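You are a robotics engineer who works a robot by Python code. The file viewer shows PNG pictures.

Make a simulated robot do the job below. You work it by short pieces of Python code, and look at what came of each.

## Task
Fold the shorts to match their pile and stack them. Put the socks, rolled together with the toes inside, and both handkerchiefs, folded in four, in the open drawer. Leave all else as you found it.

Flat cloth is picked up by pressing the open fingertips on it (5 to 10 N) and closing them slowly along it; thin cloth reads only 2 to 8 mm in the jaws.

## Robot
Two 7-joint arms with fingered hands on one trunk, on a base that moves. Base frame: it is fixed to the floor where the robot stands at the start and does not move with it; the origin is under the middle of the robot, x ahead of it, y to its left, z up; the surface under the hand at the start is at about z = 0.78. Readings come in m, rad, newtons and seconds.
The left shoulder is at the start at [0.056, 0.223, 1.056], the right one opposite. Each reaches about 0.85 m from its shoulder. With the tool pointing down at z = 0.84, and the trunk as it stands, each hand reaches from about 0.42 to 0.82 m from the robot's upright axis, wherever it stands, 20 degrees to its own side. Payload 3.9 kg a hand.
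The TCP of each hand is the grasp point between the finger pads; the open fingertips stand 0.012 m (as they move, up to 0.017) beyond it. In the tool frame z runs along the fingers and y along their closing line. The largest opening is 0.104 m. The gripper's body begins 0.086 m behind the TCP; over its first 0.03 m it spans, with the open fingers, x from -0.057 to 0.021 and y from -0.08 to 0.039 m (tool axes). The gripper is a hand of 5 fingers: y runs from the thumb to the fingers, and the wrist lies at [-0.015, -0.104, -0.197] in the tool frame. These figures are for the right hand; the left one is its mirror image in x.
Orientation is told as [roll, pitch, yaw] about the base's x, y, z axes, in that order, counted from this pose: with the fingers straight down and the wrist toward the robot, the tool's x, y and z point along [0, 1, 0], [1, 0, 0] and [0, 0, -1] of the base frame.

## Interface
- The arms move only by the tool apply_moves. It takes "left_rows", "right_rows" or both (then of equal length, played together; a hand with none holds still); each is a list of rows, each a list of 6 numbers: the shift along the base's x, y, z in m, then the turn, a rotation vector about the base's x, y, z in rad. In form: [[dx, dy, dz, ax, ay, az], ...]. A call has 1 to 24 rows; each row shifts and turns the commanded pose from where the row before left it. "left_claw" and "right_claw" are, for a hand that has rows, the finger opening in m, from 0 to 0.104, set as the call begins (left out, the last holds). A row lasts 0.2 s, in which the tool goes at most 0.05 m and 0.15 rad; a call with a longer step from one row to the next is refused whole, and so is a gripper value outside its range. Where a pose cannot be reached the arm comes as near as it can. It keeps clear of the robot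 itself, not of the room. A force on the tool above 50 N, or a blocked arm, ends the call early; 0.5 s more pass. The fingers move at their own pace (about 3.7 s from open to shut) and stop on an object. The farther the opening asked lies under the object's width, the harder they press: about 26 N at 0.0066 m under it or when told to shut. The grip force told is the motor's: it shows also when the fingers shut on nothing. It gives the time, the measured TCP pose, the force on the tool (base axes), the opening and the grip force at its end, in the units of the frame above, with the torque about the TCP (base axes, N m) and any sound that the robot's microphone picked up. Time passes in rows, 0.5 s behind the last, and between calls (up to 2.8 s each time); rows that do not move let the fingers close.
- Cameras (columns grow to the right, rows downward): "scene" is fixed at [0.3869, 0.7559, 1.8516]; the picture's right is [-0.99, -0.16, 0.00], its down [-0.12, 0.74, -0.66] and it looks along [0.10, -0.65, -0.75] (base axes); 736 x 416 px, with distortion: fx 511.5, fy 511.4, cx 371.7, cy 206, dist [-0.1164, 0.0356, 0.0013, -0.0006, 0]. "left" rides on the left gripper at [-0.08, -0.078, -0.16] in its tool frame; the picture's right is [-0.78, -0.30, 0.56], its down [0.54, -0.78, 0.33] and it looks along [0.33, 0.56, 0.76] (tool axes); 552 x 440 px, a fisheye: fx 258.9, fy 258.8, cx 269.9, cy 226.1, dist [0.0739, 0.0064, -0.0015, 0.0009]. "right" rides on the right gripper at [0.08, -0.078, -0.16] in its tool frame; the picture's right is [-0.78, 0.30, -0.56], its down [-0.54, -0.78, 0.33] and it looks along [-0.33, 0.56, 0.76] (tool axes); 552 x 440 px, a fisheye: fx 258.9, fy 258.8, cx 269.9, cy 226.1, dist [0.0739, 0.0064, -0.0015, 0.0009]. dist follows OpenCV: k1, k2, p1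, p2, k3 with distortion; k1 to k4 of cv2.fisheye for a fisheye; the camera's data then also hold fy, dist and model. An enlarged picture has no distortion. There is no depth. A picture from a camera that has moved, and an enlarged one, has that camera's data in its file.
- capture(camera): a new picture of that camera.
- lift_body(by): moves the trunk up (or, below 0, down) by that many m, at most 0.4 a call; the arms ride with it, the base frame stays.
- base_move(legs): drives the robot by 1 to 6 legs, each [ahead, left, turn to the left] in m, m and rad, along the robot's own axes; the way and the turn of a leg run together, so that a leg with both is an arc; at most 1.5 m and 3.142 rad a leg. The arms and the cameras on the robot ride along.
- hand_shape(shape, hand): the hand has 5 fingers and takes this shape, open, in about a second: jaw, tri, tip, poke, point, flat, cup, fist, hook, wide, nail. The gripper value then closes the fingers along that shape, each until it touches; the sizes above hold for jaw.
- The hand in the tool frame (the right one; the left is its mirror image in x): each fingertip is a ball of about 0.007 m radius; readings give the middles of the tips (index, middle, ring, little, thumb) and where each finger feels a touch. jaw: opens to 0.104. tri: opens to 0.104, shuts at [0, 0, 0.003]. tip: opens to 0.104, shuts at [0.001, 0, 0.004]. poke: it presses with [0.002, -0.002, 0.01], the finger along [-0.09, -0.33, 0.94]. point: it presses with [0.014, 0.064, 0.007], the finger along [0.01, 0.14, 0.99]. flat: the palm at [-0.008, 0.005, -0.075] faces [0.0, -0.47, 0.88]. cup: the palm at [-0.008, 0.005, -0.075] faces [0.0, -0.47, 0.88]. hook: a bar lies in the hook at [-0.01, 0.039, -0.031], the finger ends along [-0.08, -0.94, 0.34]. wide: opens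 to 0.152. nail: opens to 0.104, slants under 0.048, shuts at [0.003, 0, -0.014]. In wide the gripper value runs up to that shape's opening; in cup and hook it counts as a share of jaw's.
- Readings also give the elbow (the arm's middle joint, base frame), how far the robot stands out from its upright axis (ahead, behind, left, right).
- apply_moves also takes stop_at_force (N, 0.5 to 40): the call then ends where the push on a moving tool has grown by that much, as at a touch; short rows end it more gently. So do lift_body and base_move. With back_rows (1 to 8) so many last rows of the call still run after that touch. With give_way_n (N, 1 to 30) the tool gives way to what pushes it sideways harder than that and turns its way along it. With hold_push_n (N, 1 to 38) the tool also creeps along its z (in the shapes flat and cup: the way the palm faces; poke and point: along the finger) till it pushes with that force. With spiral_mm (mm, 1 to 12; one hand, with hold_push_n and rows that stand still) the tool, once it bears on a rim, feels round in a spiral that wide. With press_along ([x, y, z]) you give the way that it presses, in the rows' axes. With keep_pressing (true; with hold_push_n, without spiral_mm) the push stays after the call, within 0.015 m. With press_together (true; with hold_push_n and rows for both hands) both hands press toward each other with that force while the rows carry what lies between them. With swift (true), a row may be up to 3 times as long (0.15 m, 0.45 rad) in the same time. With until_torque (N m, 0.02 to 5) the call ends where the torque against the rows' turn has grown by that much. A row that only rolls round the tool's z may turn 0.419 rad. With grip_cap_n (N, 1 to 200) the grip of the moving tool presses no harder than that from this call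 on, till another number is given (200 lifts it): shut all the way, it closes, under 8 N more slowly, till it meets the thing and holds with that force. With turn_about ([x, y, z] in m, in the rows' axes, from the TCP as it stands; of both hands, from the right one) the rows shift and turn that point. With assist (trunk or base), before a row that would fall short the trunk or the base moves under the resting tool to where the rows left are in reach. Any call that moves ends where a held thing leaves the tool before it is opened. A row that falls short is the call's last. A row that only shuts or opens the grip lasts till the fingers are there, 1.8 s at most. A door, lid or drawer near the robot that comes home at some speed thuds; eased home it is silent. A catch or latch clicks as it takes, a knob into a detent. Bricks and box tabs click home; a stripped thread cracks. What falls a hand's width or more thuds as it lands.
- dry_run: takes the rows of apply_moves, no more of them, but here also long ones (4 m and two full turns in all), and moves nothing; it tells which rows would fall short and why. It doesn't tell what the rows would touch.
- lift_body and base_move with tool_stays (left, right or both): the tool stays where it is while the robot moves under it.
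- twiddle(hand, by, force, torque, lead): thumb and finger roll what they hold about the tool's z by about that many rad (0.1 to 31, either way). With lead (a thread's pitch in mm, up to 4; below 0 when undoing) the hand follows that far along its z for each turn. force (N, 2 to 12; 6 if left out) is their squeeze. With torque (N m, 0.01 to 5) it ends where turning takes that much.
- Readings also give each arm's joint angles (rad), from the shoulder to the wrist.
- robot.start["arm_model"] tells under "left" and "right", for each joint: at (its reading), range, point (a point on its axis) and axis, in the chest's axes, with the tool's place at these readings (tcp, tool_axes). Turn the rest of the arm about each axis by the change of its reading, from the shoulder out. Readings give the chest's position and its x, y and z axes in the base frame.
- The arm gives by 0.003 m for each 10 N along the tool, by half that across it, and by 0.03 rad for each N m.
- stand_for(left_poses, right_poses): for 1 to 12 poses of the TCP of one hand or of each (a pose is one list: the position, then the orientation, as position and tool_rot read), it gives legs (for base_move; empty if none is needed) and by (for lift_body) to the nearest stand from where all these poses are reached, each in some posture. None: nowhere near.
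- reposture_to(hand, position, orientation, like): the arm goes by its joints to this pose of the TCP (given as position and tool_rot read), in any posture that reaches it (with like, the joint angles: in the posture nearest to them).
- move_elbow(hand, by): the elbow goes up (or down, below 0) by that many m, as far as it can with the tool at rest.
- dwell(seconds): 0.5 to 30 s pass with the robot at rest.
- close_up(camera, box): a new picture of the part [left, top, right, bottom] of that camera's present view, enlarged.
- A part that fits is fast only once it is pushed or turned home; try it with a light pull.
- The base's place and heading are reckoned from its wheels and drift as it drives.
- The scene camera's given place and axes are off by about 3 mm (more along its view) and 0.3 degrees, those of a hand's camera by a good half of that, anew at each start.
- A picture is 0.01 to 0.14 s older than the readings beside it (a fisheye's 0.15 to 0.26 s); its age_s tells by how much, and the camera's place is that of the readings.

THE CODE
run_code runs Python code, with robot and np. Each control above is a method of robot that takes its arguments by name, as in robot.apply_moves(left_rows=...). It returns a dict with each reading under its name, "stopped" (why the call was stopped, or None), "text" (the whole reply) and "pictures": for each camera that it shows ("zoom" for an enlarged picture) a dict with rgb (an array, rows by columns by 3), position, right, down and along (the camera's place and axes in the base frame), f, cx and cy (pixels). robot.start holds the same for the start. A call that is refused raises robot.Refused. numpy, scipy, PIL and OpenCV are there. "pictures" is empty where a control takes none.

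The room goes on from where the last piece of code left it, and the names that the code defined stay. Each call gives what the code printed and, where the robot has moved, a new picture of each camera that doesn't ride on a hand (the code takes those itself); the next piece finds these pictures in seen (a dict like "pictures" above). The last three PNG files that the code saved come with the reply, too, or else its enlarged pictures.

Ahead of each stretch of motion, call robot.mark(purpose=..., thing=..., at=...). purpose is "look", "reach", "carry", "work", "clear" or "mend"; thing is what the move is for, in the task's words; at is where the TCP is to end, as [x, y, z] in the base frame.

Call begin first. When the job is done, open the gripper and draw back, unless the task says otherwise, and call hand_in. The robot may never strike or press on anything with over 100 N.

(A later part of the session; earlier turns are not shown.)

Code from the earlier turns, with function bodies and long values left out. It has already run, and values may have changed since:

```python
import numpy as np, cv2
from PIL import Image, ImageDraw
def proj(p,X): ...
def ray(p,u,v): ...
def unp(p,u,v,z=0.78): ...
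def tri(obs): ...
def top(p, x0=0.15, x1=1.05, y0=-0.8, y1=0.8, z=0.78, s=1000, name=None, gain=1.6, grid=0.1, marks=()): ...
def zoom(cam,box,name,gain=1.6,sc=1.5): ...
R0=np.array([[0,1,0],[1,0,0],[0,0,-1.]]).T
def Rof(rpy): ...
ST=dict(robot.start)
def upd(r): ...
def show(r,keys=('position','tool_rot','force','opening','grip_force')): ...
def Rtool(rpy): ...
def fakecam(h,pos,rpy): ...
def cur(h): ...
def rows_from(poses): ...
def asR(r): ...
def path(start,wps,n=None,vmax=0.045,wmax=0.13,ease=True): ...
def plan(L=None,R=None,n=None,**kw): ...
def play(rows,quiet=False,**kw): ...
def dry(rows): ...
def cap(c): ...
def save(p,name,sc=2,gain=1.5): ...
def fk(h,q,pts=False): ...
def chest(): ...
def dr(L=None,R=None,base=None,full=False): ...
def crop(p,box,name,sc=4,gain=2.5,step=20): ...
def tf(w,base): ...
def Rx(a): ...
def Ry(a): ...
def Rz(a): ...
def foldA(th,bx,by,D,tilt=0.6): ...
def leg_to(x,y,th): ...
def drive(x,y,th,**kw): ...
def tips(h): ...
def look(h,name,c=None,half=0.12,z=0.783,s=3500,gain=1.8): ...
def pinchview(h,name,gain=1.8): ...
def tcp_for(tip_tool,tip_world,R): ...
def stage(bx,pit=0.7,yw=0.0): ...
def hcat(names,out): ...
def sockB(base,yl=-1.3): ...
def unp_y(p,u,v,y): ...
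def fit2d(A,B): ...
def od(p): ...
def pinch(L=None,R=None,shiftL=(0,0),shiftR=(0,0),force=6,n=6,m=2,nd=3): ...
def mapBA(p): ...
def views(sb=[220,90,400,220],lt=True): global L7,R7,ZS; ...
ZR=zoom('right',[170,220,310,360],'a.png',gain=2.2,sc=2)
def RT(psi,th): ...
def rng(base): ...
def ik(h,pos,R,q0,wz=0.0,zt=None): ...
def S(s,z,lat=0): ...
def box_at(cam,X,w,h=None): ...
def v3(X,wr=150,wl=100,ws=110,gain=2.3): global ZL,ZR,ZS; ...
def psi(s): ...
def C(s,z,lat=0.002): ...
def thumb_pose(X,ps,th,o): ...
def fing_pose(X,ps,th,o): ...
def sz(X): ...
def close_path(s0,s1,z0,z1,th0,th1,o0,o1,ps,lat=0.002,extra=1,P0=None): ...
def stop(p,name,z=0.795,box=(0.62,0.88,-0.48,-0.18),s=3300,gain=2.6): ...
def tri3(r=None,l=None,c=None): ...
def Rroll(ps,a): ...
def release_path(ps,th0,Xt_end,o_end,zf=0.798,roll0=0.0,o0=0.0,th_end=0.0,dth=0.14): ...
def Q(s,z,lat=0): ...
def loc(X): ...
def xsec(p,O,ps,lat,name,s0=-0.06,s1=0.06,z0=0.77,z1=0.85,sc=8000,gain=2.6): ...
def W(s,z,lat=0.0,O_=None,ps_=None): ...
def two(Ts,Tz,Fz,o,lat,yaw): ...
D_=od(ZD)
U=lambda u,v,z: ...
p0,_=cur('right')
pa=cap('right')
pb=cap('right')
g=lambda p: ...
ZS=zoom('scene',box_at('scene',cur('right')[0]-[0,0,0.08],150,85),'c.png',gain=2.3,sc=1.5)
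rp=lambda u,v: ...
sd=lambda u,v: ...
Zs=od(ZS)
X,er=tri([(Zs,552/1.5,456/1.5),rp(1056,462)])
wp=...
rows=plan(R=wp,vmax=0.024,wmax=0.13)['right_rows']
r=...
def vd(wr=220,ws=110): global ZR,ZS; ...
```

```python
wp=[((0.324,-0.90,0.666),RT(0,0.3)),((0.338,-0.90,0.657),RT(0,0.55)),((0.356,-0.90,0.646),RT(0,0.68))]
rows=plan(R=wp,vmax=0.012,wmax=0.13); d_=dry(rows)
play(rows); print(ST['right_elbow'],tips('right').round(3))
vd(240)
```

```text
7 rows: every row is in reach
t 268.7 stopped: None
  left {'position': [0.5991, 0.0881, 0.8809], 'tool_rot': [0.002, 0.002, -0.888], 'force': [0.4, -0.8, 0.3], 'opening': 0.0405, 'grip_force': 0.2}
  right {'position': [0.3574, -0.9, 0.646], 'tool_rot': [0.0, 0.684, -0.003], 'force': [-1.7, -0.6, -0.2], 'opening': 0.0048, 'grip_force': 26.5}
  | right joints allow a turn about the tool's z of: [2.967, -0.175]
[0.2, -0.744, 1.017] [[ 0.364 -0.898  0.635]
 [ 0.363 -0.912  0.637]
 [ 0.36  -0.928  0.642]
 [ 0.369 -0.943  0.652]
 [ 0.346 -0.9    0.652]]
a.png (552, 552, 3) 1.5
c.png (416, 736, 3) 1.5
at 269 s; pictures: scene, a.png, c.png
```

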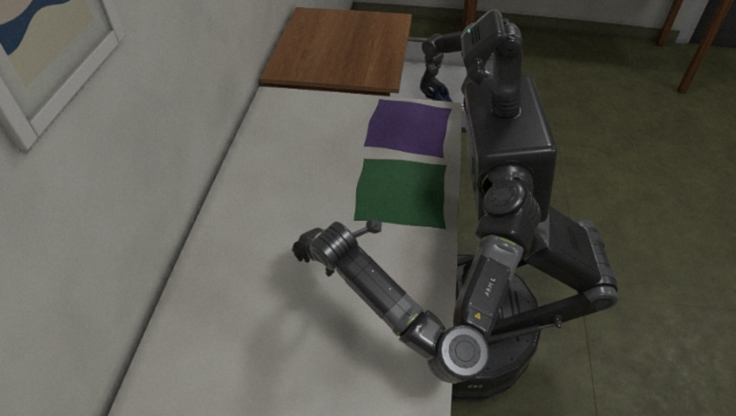

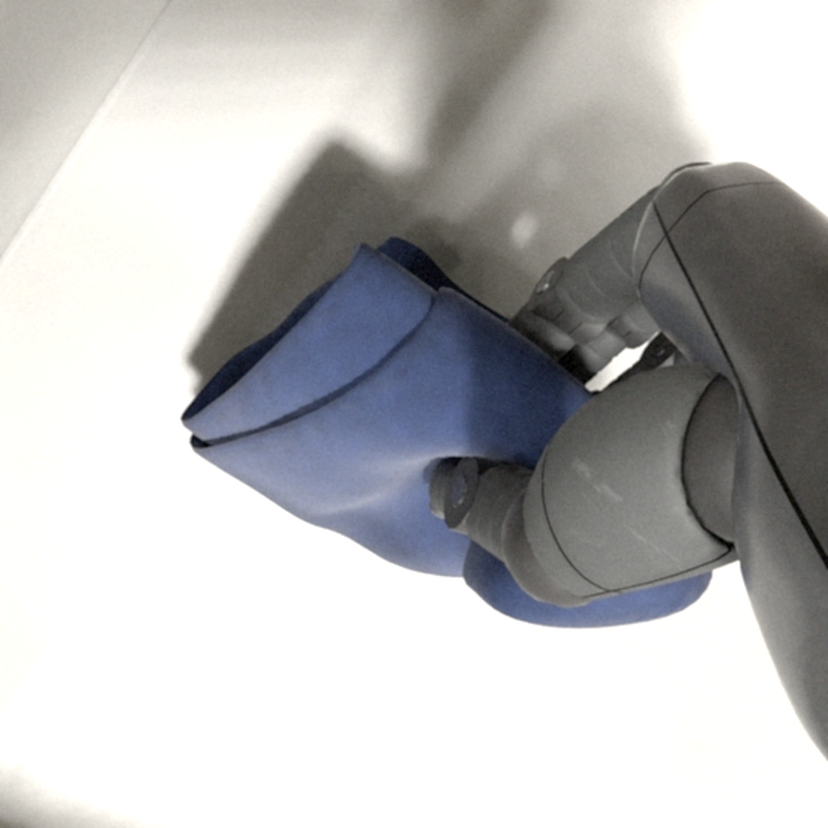

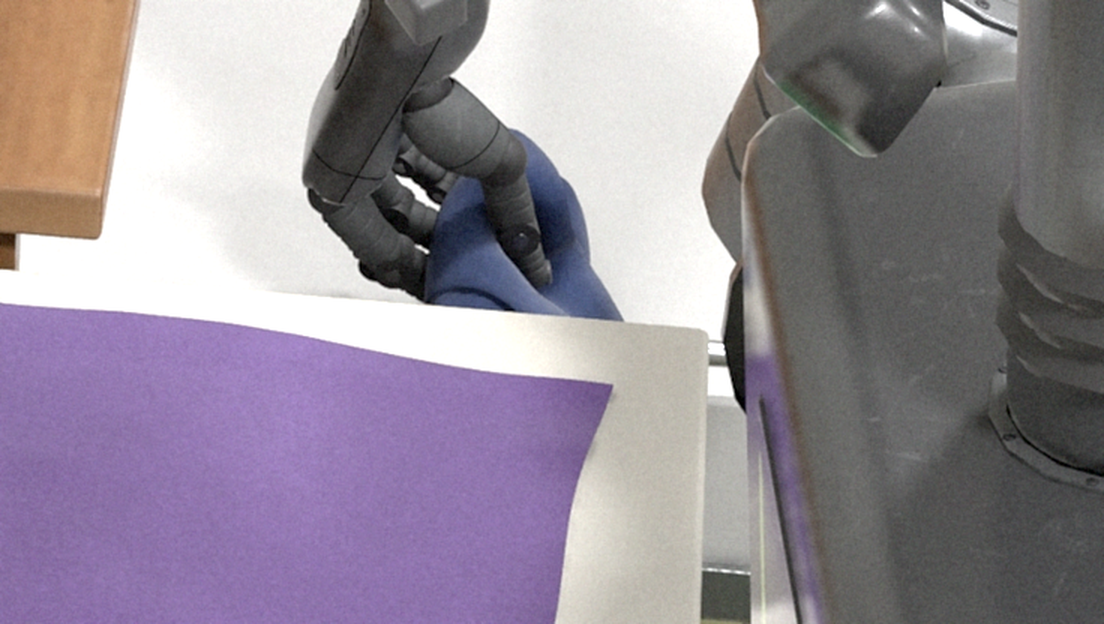

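```python
print('cuff end',unp(ZR,395/1.5,238/1.5,0.607).round(3),unp(ZR,500/1.5,320/1.5,0.607).round(3))
X0=tips('right')[4]; Xe=np.array([X0[0]+0.004,X0[1],0.641])
rows=release_path(0.0,0.684,Xe,0.066,zf=0.628,o0=0.005,th_end=0.0,dth=0.10)
print(np.round(rows['right_rows'],3)); d_=dry(rows)
robot.mark(purpose='clear',thing='socks',at=[0.39,-0.90,0.645])
play(rows,right_claw=0.066); print(ST['right_elbow'],tips('right').round(3))
vd(240)
```

```text
cuff end [ 0.384 -0.861  0.607] [ 0.382 -0.901  0.607]
[[ 0.002 -0.    -0.    -0.    -0.1    0.003]
 [ 0.003  0.    -0.002  0.    -0.1    0.   ]
 [ 0.003  0.    -0.002  0.    -0.1    0.   ]
 [ 0.003  0.    -0.001  0.    -0.1    0.   ]
 [ 0.003  0.    -0.001  0.    -0.1    0.   ]
 [ 0.003  0.     0.002  0.    -0.1    0.   ]
 [ 0.003  0.     0.002  0.    -0.084  0.   ]
 [ 0.003  0.     0.     0.     0.     0.   ]
 [ 0.003  0.     0.     0.     0.     0.   ]
 [ 0.003  0.     0.     0.     0.     0.   ]
 [ 0.003  0.     0.     0.     0.     0.   ]]
11 rows: every row is in reach
t 271.6 stopped: None
  left {'position': [0.5984, 0.0883, 0.8811], 'tool_rot': [0.002, 0.002, -0.887], 'force': [0.3, -0.3, 0.0], 'opening': 0.0405, 'grip_force': 0.2}
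  right {'position': [0.3906, -0.9001, 0.6448], 'tool_rot': [0.0, 0.002, 0.0], 'force': [-0.1, -0.4, 0.0], 'opening': 0.0683, 'grip_force': 0.1}
  | right joints allow a turn about the tool's z of: [0.349, -1.047]
[0.107, -0.69, 0.939] [[ 0.43  -0.894  0.641]
 [ 0.43  -0.911  0.641]
 [ 0.43  -0.928  0.645]
 [ 0.434 -0.942  0.657]
 [ 0.348 -0.9    0.642]]
a.png (552, 552, 3) 1.5
c.png (416, 736, 3) 1.5
at 274 s; pictures: scene, a.png, c.png
```

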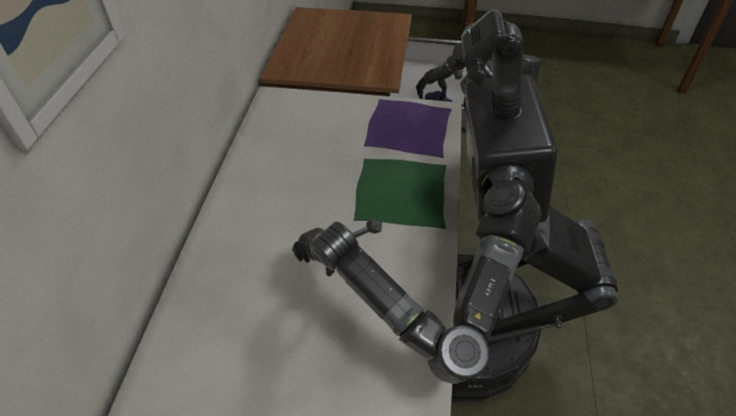

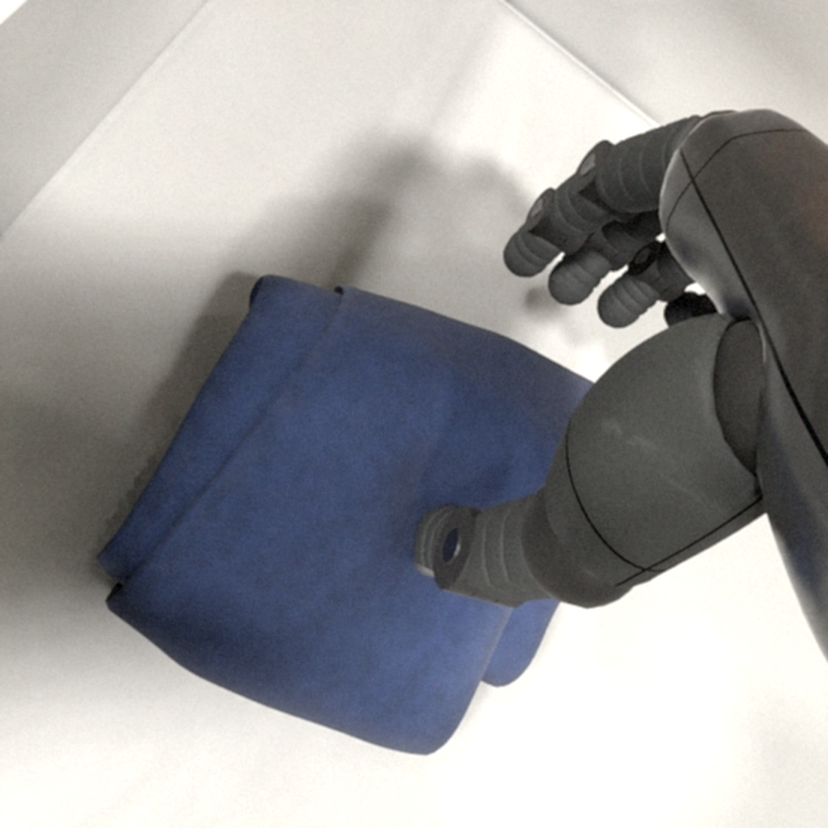

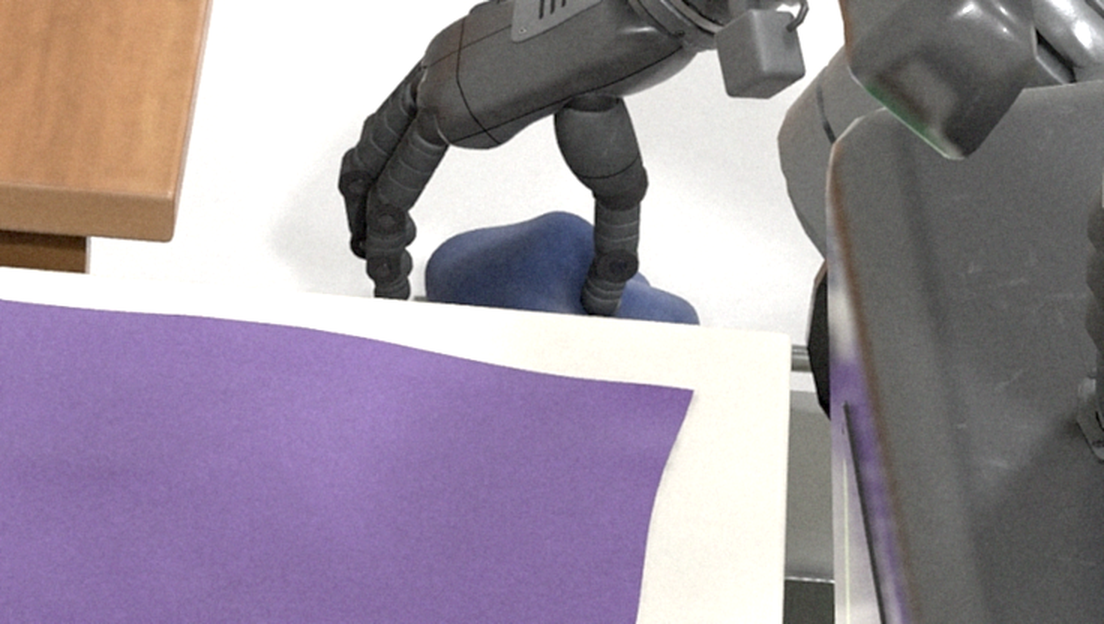

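```python
top(ZR,x0=0.26,x1=0.46,y0=-1.02,y1=-0.80,z=0.62,s=3500,name='t.png',grid=0.02,gain=2.2,marks=tips('right'))
Zs=od(ZS)
for uv in ((427,270),(698,322),(556,212)):
    for y in(-0.93,-0.97):
        w=ray(Zs,uv[0]/1.5,uv[1]/1.5); t=(y-Zs['position'][1])/w[1]; print(uv,(Zs['position']+t*w).round(3),end=' ')
    print()
print(tri([(Zs,692/1.5,310/1.5),(ZR,428/1.5,750/1.5)]))
```

```text
(427, 270) [ 0.42  -0.93   0.626] (427, 270) [ 0.421 -0.97   0.597] 
(698, 322) [ 0.31  -0.93   0.613] (698, 322) [ 0.308 -0.97   0.583] 
(556, 212) [ 0.371 -0.93   0.66 ] (556, 212) [ 0.371 -0.97   0.631] 
(array([ 0.31097884, -0.92262856,  0.62356934]), [array([3.3, 0.3]), array([ 2.4, -6.6])])
at 274 s; pictures: t.png
```

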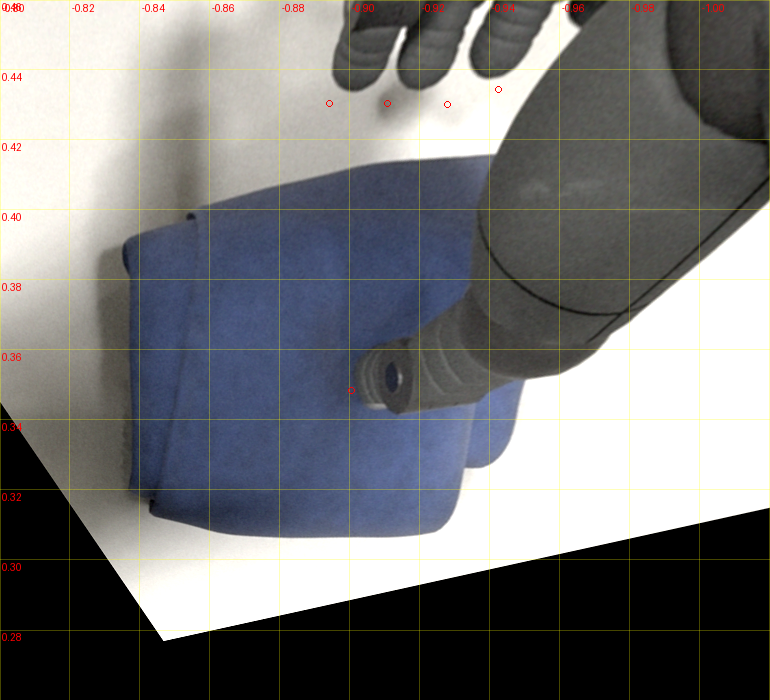

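```python
pc=cap('right')
def crop2(p,u,v,w=40,sc=10,gain=1.6):
    a=p['rgb'][max(0,v-w):v+w,max(0,u-w):u+w].astype(float); a=(a-a.min())/(a.max()-a.min())*255
    return np.array(Image.fromarray(a.astype(np.uint8)).resize((2*w*sc,2*w*sc),Image.BICUBIC))
Xc=np.array([0.557,-0.778,0.60]); u1,v1=proj(pb,Xc).astype(int); u2,v2=proj(pc,Xc).astype(int); print(u1,v1,u2,v2)
Image.fromarray(np.hstack([crop2(pb,u1,v1),crop2(pc,u2,v2)])).save('a.png'); save(pc,'c.png',sc=2,gain=1.5)
```

```text
175 170 206 102
at 278 s; pictures: a.png, c.png
```

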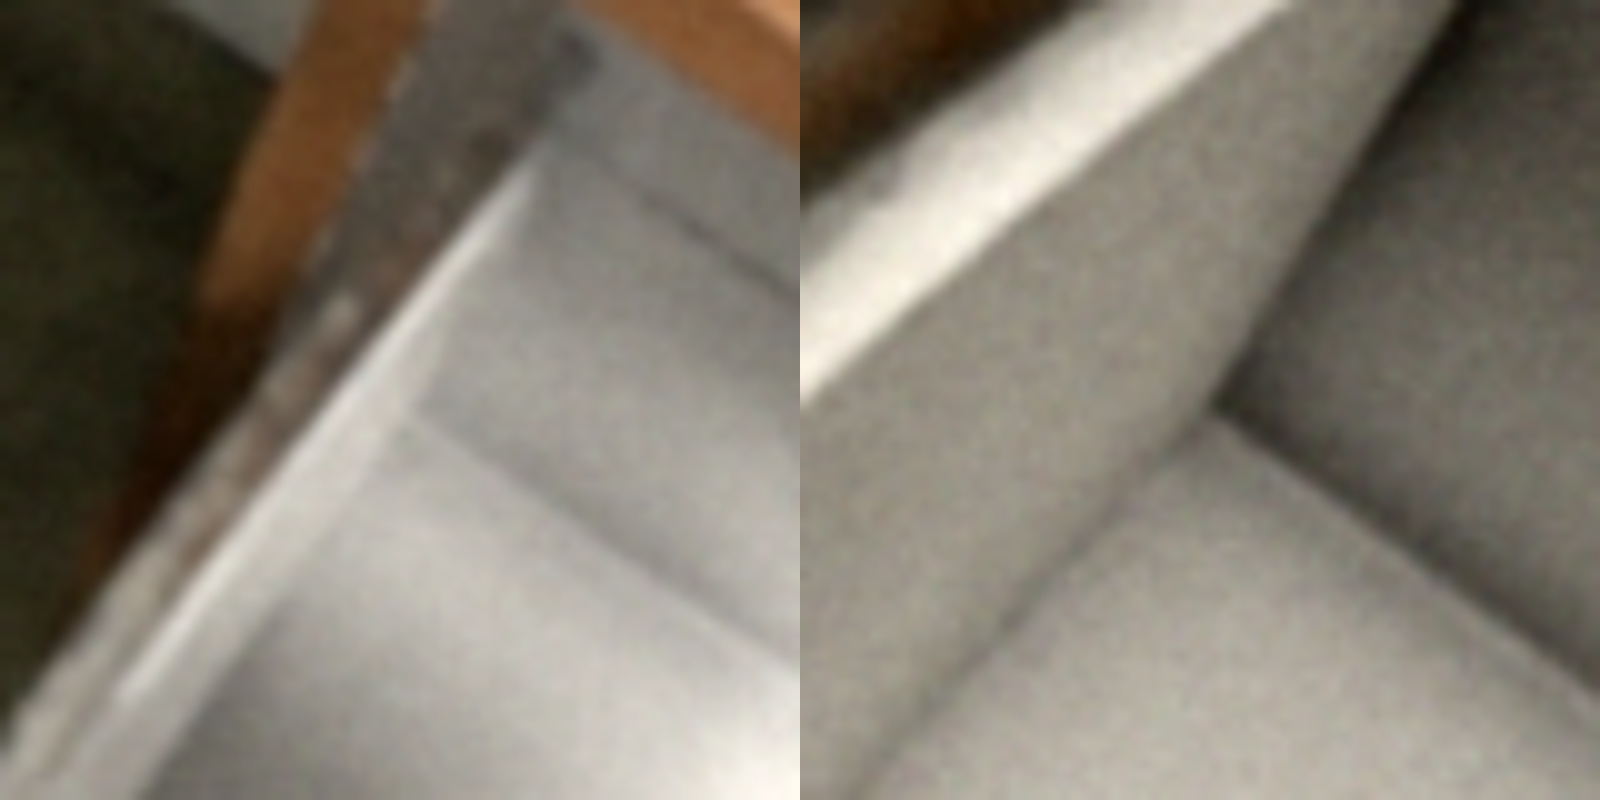

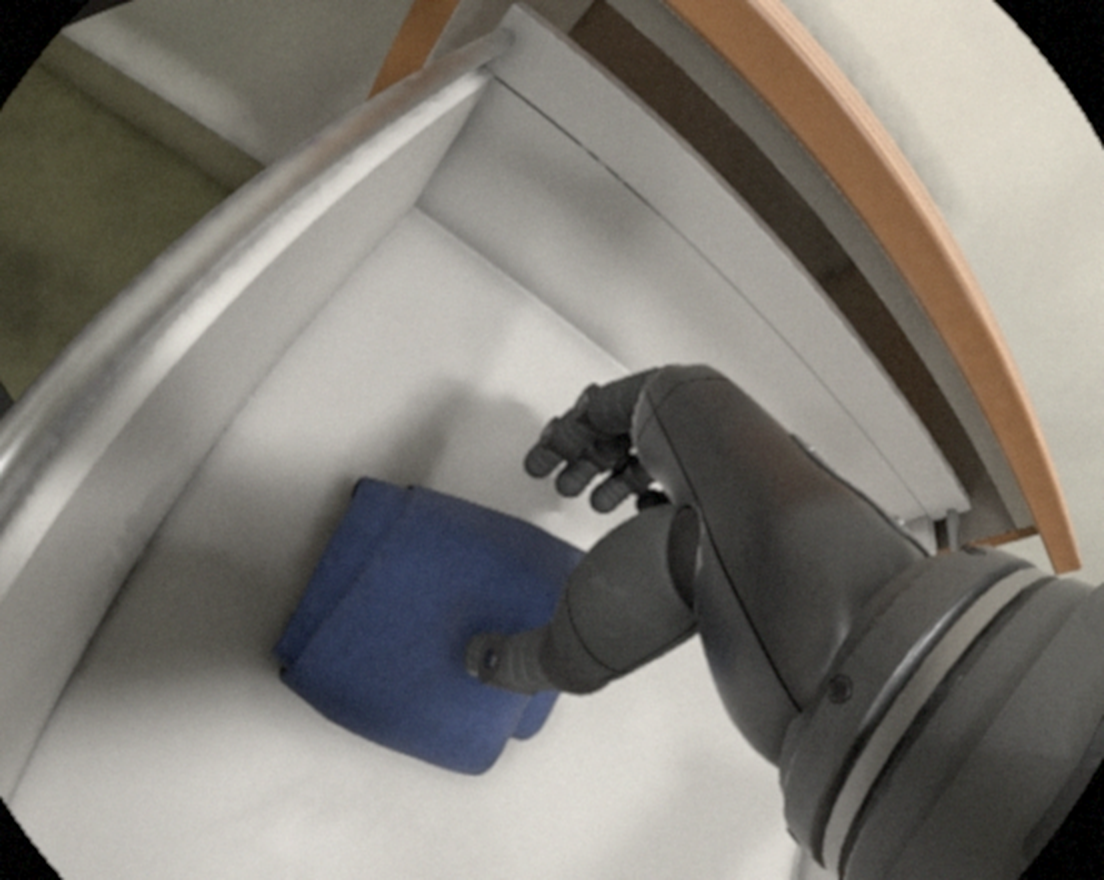

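```python
X,er=tri([(pb,175-40+408/10-.5,170-40+412/10-.5),(pc,206-40+410/10-.5,102-40+410/10-.5)]); print(X.round(4),er)
O=np.array([0.36,-0.897,0]); ps=0.06; e=np.array([np.cos(ps),np.sin(ps),0]); nl=np.array([-np.sin(ps),np.cos(ps),0])
print([loc(t) for t in tips('right')])
for th in(-0.1,-0.25,-0.35):
    R_=RT(0.06,th); p_=np.array([0.325,-0.90,X[2]+0.022]); print(th,'wrist',(p_+R_.as_matrix()@R0@np.array([-0.015,-0.104,-0.197])).round(3),dr(R=[(p_,R_)]))
```

```text
[ 0.5572 -0.778   0.5996] [array([0.3, 0.1]), array([-0.6, -0.2])]
[array([ 0.0704, -0.0014,  0.6406]), array([ 0.0693, -0.0179,  0.641 ]), array([ 0.0681, -0.0349,  0.6449]), array([ 0.0716, -0.0498,  0.6566]), array([-0.0118, -0.0028,  0.6417])]
-0.1 wrist [ 0.203 -0.922  0.807] every row is in reach
-0.25 wrist [ 0.177 -0.924  0.787] every row is in reach
-0.35 wrist [ 0.161 -0.925  0.771] every row is in reach
at 282 s; pictures: scene
```

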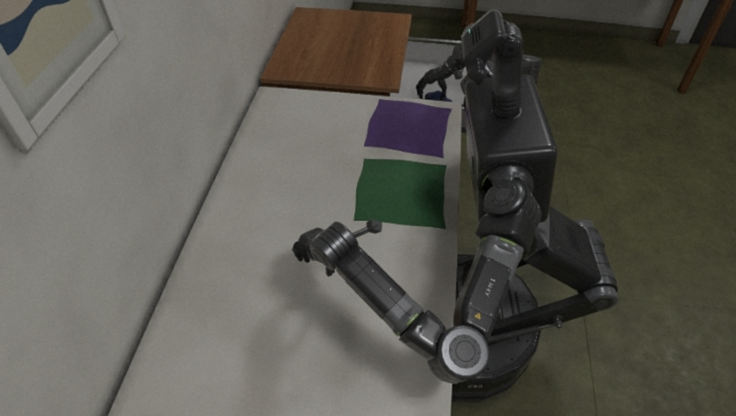

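```python
n=9; k=np.arange(1,n+1)
os_=np.minimum(0.104,0.068+0.0056*k)
Ts=np.interp(k,[0,1,2,7,9],[-0.012,-0.012,-0.016,-0.058,-0.062]); Tz=np.interp(k,[0,1,2,5,7,9],[0.642,0.651,0.657,0.653,0.637,0.616]); Fz=np.interp(k,[0,4,9],[0.641,0.627,0.621])
yw=np.interp(k,[0,7],[0.0,0.08]); la=np.interp(k,[0,9],[-0.003,0.0])
poses=[cur('right')]+[two(Ts[i],Tz[i],Fz[i],os_[i],la[i],yw[i]) for i in range(n)]
rows={'right_rows':rows_from(poses)}; d_=dry(rows)
print([np.round(Ts[i]+(os_[i]+0.015)*np.cos(np.arcsin((Tz[i]-Fz[i])/(os_[i]+0.015))),3) for i in range(n)])
robot.mark(purpose='mend',thing='socks',at=[float(v) for v in poses[-1][0]])
play(rows,right_claw=0.104)
print([loc(t) for t in tips('right')],ST['right_elbow'])
vd(240)
```

```text
9 rows: every row is in reach
[np.float64(0.076), np.float64(0.075), np.float64(0.072), np.float64(0.069), np.float64(0.066), np.float64(0.065), np.float64(0.06), np.float64(0.059), np.float64(0.057)]
Traceback (most recent call last):
  File "code121", line 9, in <module>
    play(rows,right_claw=0.104)
    ~~~~^^^^^^^^^^^^^^^^^^^^^^^
  File "code6", line 36, in play
    r=upd(robot.apply_moves(**{a:b[i:i+step] for a,b in rows.items()},**kw))
          ~~~~~~~~~~~~~~~~~^^^^^^^^^^^^^^^^^^^^^^^^^^^^^^^^^^^^^^^^^^^^^^^^
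Refused: row 1 steps farther than a row can; nothing moved
at 286 s; pictures: scene
```

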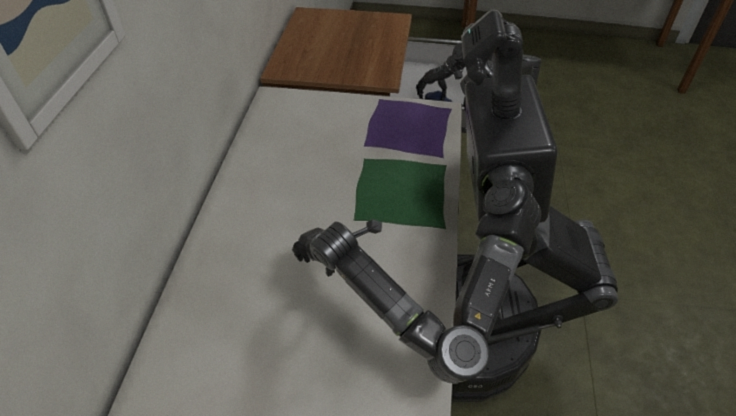

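```python
Tz=np.interp(k,[0,1,2,5,7,9],[0.642,0.651,0.657,0.653,0.637,0.616]); Fz=np.interp(k,[0,2,5,9],[0.641,0.640,0.630,0.621])
poses=[cur('right')]+[two(Ts[i],Tz[i],Fz[i],os_[i],la[i],yw[i]) for i in range(n)]
rows={'right_rows':rows_from(poses)}; print(np.round(rows['right_rows'],3))
robot.mark(purpose='mend',thing='socks',at=[float(v) for v in poses[-1][0]])
play(rows,right_claw=0.104)
print([loc(t) for t in tips('right')],ST['right_elbow'])
vd(240)
```

```text
[[ 0.002  0.     0.004 -0.001  0.117  0.011]
 [-0.001  0.001  0.003 -0.001  0.063  0.011]
 [-0.006  0.    -0.002 -0.     0.01   0.011]
 [-0.006  0.001 -0.002 -0.     0.009  0.011]
 [-0.006  0.001 -0.002 -0.     0.008  0.011]
 [-0.005  0.001 -0.005  0.004 -0.06   0.011]
 [-0.007  0.001 -0.005  0.004 -0.052  0.011]
 [-0.002  0.    -0.006  0.006 -0.069  0.   ]
 [-0.002  0.    -0.006  0.006 -0.069  0.   ]]
t 288.8 stopped: None
  left {'position': [0.5983, 0.0883, 0.8812], 'tool_rot': [0.002, 0.002, -0.887], 'force': [0.4, -0.5, 0.2], 'opening': 0.0405, 'grip_force': 0.0}
  right {'position': [0.3567, -0.8962, 0.6215], 'tool_rot': [0.0, -0.04, 0.08], 'force': [-0.1, 0.0, -0.2], 'opening': 0.0966, 'grip_force': 0.0}
  | right joints allow a turn about the tool's z of: [0.524, -1.222]
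[array([0.0509, 0.0078, 0.6198]), array([ 0.0557, -0.0092,  0.62  ]), array([ 0.0574, -0.0258,  0.6236]), array([ 0.0541, -0.0408,  0.6431]), array([-0.0624, -0.0007,  0.6165])] [0.1, -0.675, 0.919]
a.png (552, 552, 3) 1.5
c.png (416, 736, 3) 1.5
at 292 s; pictures: scene, a.png, c.png
```

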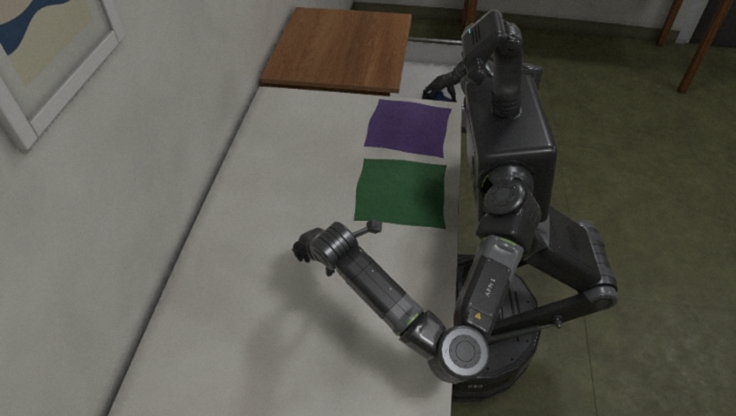

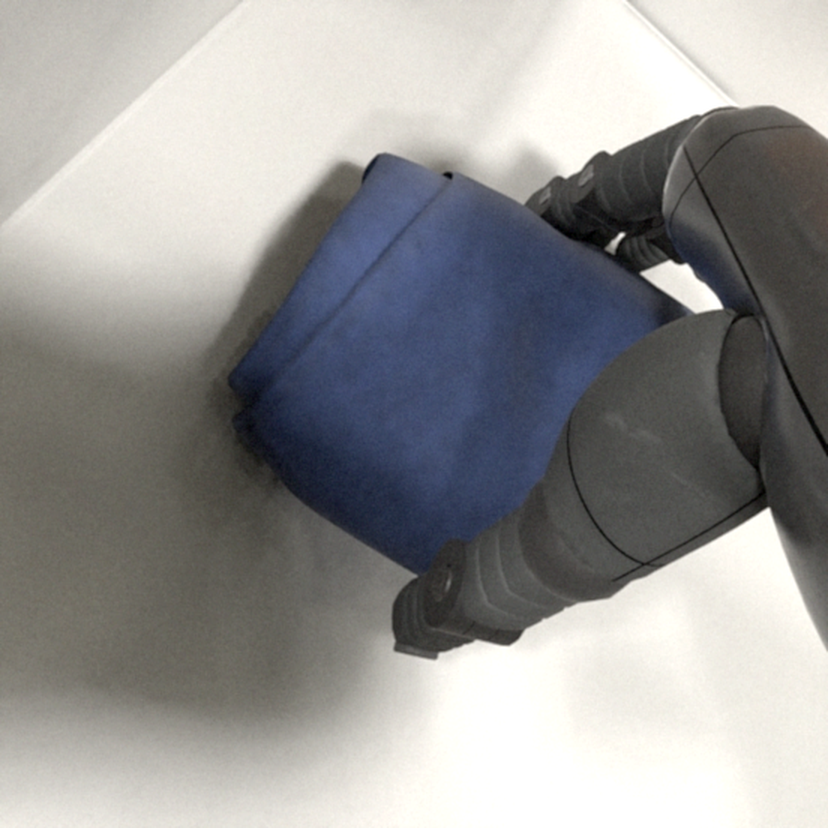

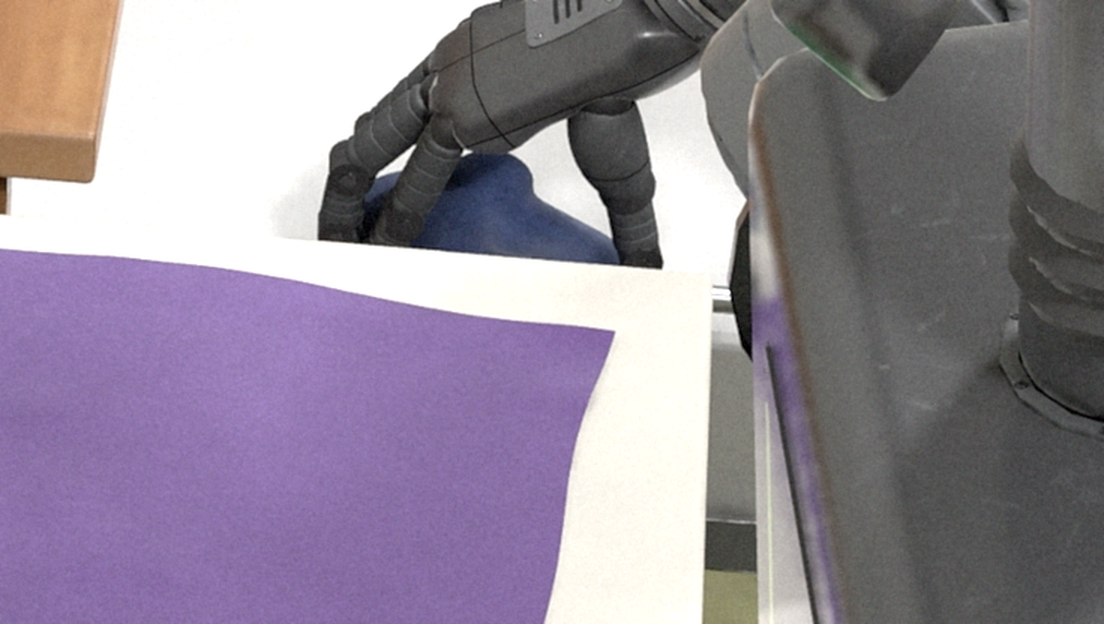

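```python
n=11; k=np.arange(1,n+1)
os_=np.maximum(0.028,0.0966-0.0060*k)
Ts=np.interp(k,[0,2,11],[-0.0624,-0.057,-0.031]); Tz=np.interp(k,[0,2,7,11],[0.6165,0.611,0.612,0.615]); Fz=np.interp(k,[0,3,11],[0.620,0.620,0.620])
poses=[cur('right')]+[two(Ts[i],Tz[i],Fz[i],os_[i],0.0,0.08) for i in range(n)]
rows={'right_rows':rows_from(poses)}; d_=dry(rows)
robot.mark(purpose='work',thing='socks',at=[float(v) for v in poses[-1][0]])
play(rows,right_claw=0.03)
print([loc(t) for t in tips('right')],ST['right_elbow'])
vd(240)
```

```text
11 rows: every row is in reach
t 296.4 stopped: None
  left {'position': [0.5983, 0.0884, 0.8811], 'tool_rot': [0.002, 0.002, -0.887], 'force': [0.2, -0.5, 0.3], 'opening': 0.0405, 'grip_force': 0.0}
  right {'position': [0.3523, -0.8968, 0.6213], 'tool_rot': [0.003, -0.119, 0.08], 'force': [0.4, 0.0, 0.5], 'opening': 0.0241, 'grip_force': 0.4}
  | right joints allow a turn about the tool's z of: [0.698, -1.222]
[array([0.0128, 0.0075, 0.6191]), array([ 0.012 , -0.0106,  0.6196]), array([ 0.0081, -0.0282,  0.6224]), array([ 0.0083, -0.0424,  0.6352]), array([-2.960e-02, -1.000e-04,  6.155e-01])] [0.098, -0.667, 0.907]
a.png (552, 552, 3) 1.5
c.png (416, 736, 3) 1.5
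at 296 s; pictures: scene, a.png, c.png
```

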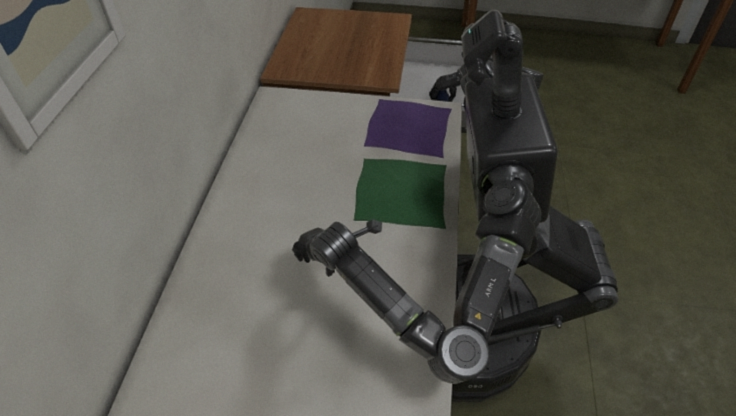

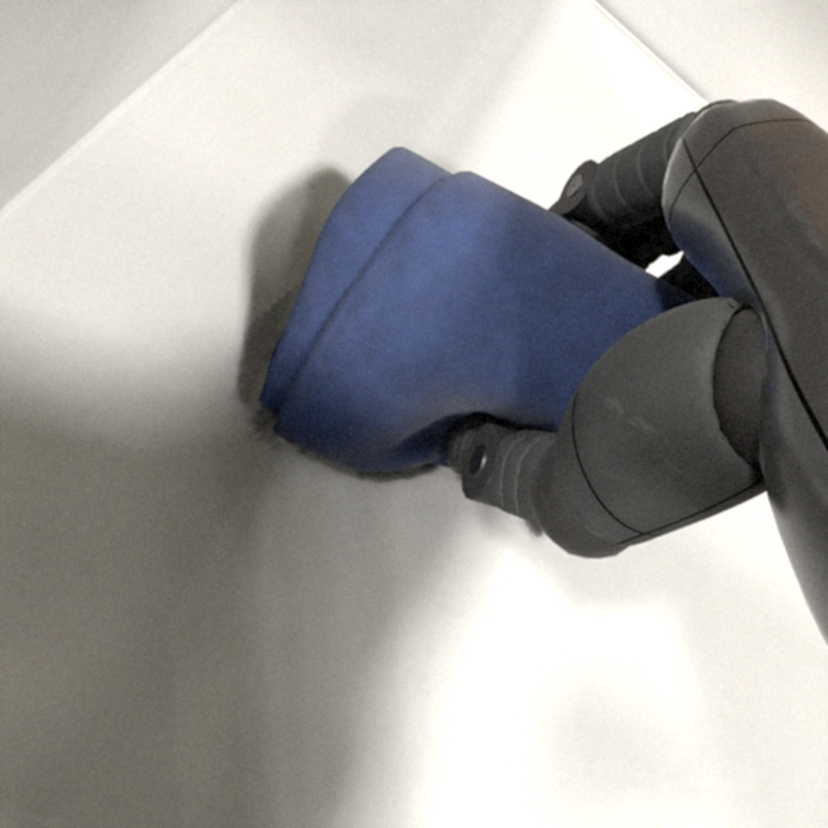

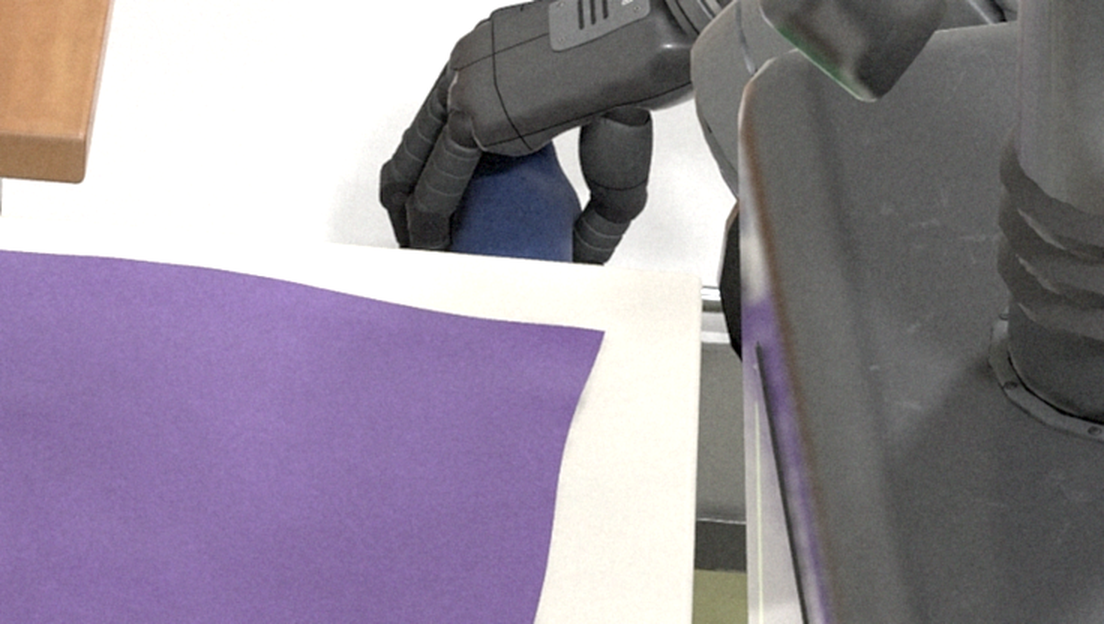

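```python
n=11; k=np.arange(1,n+1)
os_=np.minimum(0.072,0.024+0.0056*k)
Ts=np.interp(k,[0,2,4,6,8,10,11],[-0.0296,-0.027,-0.019,-0.005,0.013,0.032,0.040])
Tz=np.interp(k,[0,2,4,6,8,10,11],[0.6155,0.621,0.631,0.641,0.647,0.649,0.649])
Fz=np.interp(k,[0,2,6,11],[0.620,0.623,0.630,0.636])
poses=[cur('right')]+[two(Ts[i],Tz[i],Fz[i],os_[i],0.0,0.08) for i in range(n)]
rows={'right_rows':rows_from(poses)}; print(np.round(rows['right_rows'],3)); d_=dry(rows)
robot.mark(purpose='work',thing='socks',at=[float(v) for v in poses[-1][0]])
play(rows,right_claw=0.072)
print([loc(t) for t in tips('right')],ST['right_elbow'])
vd(260)
top(ZR,x0=0.28,x1=0.48,y0=-1.02,y1=-0.80,z=0.622,s=3500,name='t.png',grid=0.02,gain=2.2,marks=tips('right'))
```

```text
[[ 0.001 -0.     0.002 -0.007  0.046 -0.   ]
 [ 0.004  0.     0.002 -0.003  0.033 -0.   ]
 [ 0.007  0.     0.003 -0.005  0.062  0.   ]
 [ 0.007  0.     0.003 -0.004  0.051  0.   ]
 [ 0.01   0.001  0.003 -0.003  0.042  0.   ]
 [ 0.01   0.001  0.003 -0.003  0.036  0.   ]
 [ 0.012  0.001  0.002 -0.001  0.012  0.   ]
 [ 0.012  0.001  0.002 -0.001  0.011  0.   ]
 [ 0.011  0.001  0.001  0.001 -0.009  0.   ]
 [ 0.009  0.001  0.001  0.    -0.002  0.   ]
 [ 0.008  0.     0.001  0.001 -0.014  0.   ]]
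11 rows: every row is in reach
t 299.1 stopped: None
  left {'position': [0.5988, 0.0882, 0.8809], 'tool_rot': [0.002, 0.002, -0.887], 'force': [0.3, -0.5, 0.3], 'opening': 0.0405, 'grip_force': 0.0}
  right {'position': [0.4427, -0.8911, 0.6461], 'tool_rot': [0.0, 0.157, 0.082], 'force': [-0.5, -0.5, 0.0], 'opening': 0.0693, 'grip_force': 0.1}
  | right joints allow a turn about the tool's z of: [0.349, -0.698]
[array([0.1248, 0.0076, 0.6355]), array([ 0.1238, -0.0097,  0.6355]), array([ 0.1259, -0.0265,  0.6391]), array([ 0.1293, -0.0403,  0.6518]), array([ 0.0394, -0.    ,  0.65  ])] [0.16, -0.723, 0.965]
a.png (552, 552, 3) 1.5
c.png (416, 736, 3) 1.5
at 299 s; pictures: scene, a.png, c.png, t.png
```

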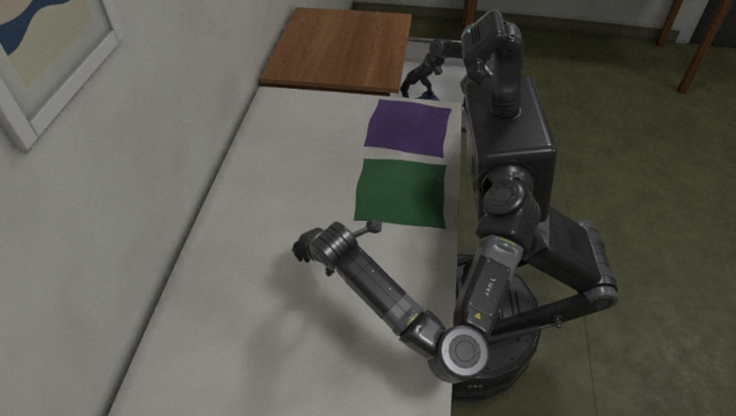

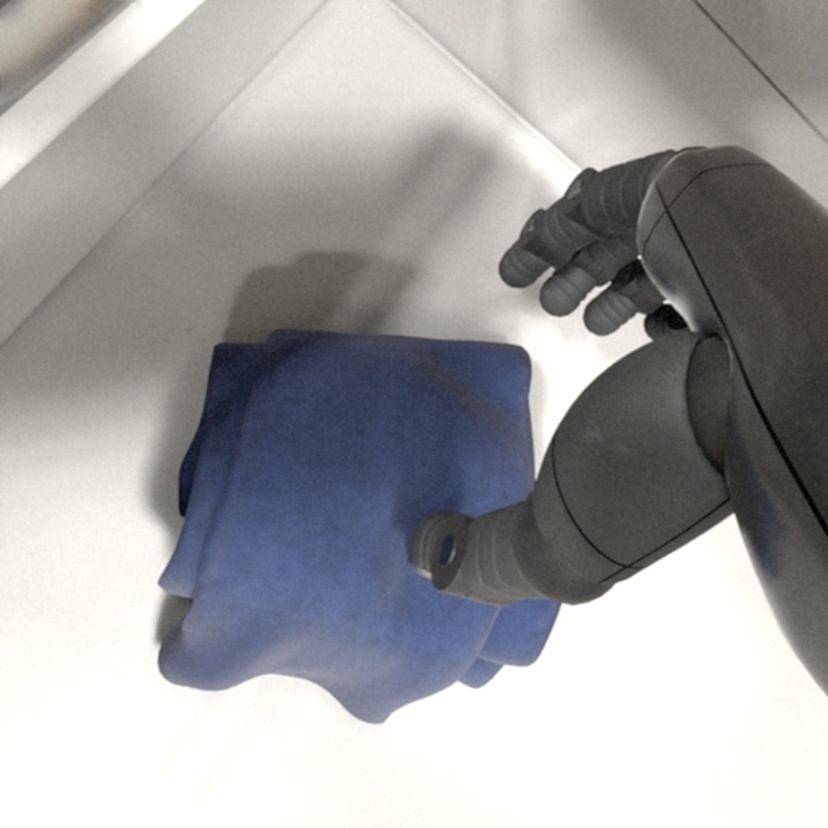

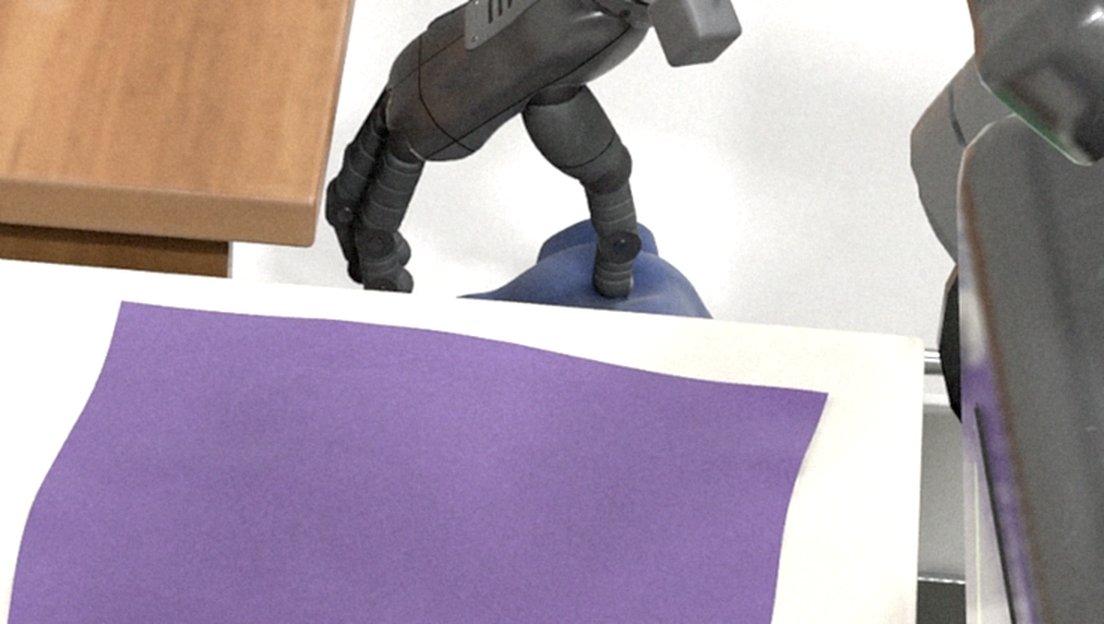

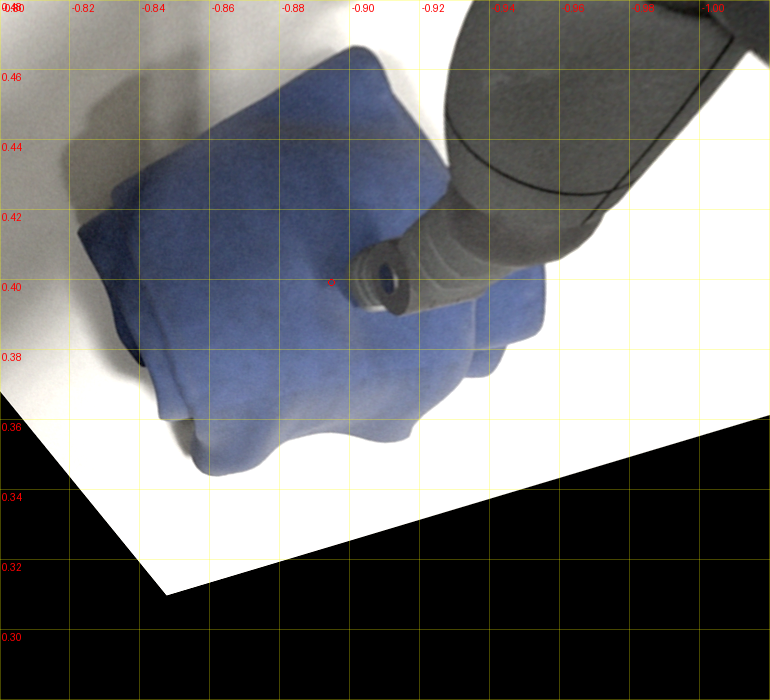

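```python
O=np.array([0.40,-0.887,0]); ps=0.3; e=np.array([np.cos(ps),np.sin(ps),0]); nl=np.array([-np.sin(ps),np.cos(ps),0])
print([loc(t) for t in tips('right')])
n=7; k=np.arange(1,n+1)
os_=np.minimum(0.088,0.0693+0.0056*k)
Ts=np.interp(k,[0,1,7],[-0.003,-0.004,-0.042]); Tz=np.interp(k,[0,1,4,7],[0.650,0.645,0.643,0.636]); Fz=np.interp(k,[0,7],[0.6355,0.622])
poses=[cur('right')]+[two(Ts[i],Tz[i],Fz[i],os_[i],np.interp(i,[0,6],[-0.007,0.0]),np.interp(i,[-1,5],[0.082,0.3])) for i in range(n)]
rows={'right_rows':rows_from(poses)}; print(np.round(rows['right_rows'],3)); d_=dry(rows)
robot.mark(purpose='mend',thing='socks',at=[float(v) for v in poses[-1][0]])
play(rows,right_claw=0.088)
print([loc(t) for t in tips('right')],ST['right_elbow'])
vd(240)
top(ZR,x0=0.28,x1=0.48,y0=-1.02,y1=-0.80,z=0.622,s=3500,name='t.png',grid=0.02,gain=2.6,marks=tips('right'))
```

```text
[array([ 0.0819, -0.0201,  0.6355]), array([ 0.0768, -0.0366,  0.6355]), array([ 0.0749, -0.0534,  0.6391]), array([ 0.0748, -0.0676,  0.6518]), array([-0.0029, -0.0071,  0.65  ])]
[[ 0.     0.002 -0.003  0.003 -0.029  0.036]
 [-0.004  0.001 -0.001 -0.001  0.006  0.036]
 [-0.004  0.001 -0.001 -0.001  0.005  0.036]
 [-0.006  0.001 -0.001 -0.002  0.01   0.036]
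 [-0.007  0.001 -0.002  0.001 -0.004  0.036]
 [-0.007  0.001 -0.002  0.001 -0.004  0.036]
 [-0.006 -0.001 -0.002  0.001 -0.004  0.   ]]
7 rows: every row is in reach
t 301.9 stopped: None
  left {'position': [0.5987, 0.0882, 0.881], 'tool_rot': [0.002, 0.002, -0.887], 'force': [0.1, -0.5, 0.4], 'opening': 0.0405, 'grip_force': 0.1}
  right {'position': [0.4097, -0.884, 0.6324], 'tool_rot': [-0.002, 0.136, 0.297], 'force': [-0.1, 0.0, 0.0], 'opening': 0.0855, 'grip_force': 0.1}
  | right joints allow a turn about the tool's z of: [0.524, -0.698]
[array([0.0599, 0.0055, 0.6214]), array([ 0.06  , -0.0114,  0.6216]), array([ 0.0614, -0.0287,  0.6252]), array([ 0.0626, -0.0435,  0.6405]), array([-4.200e-02, -5.000e-04,  6.366e-01])] [0.147, -0.713, 0.95]
a.png (552, 552, 3) 1.5
c.png (416, 736, 3) 1.5
at 302 s; pictures: scene, a.png, c.png, t.png
```

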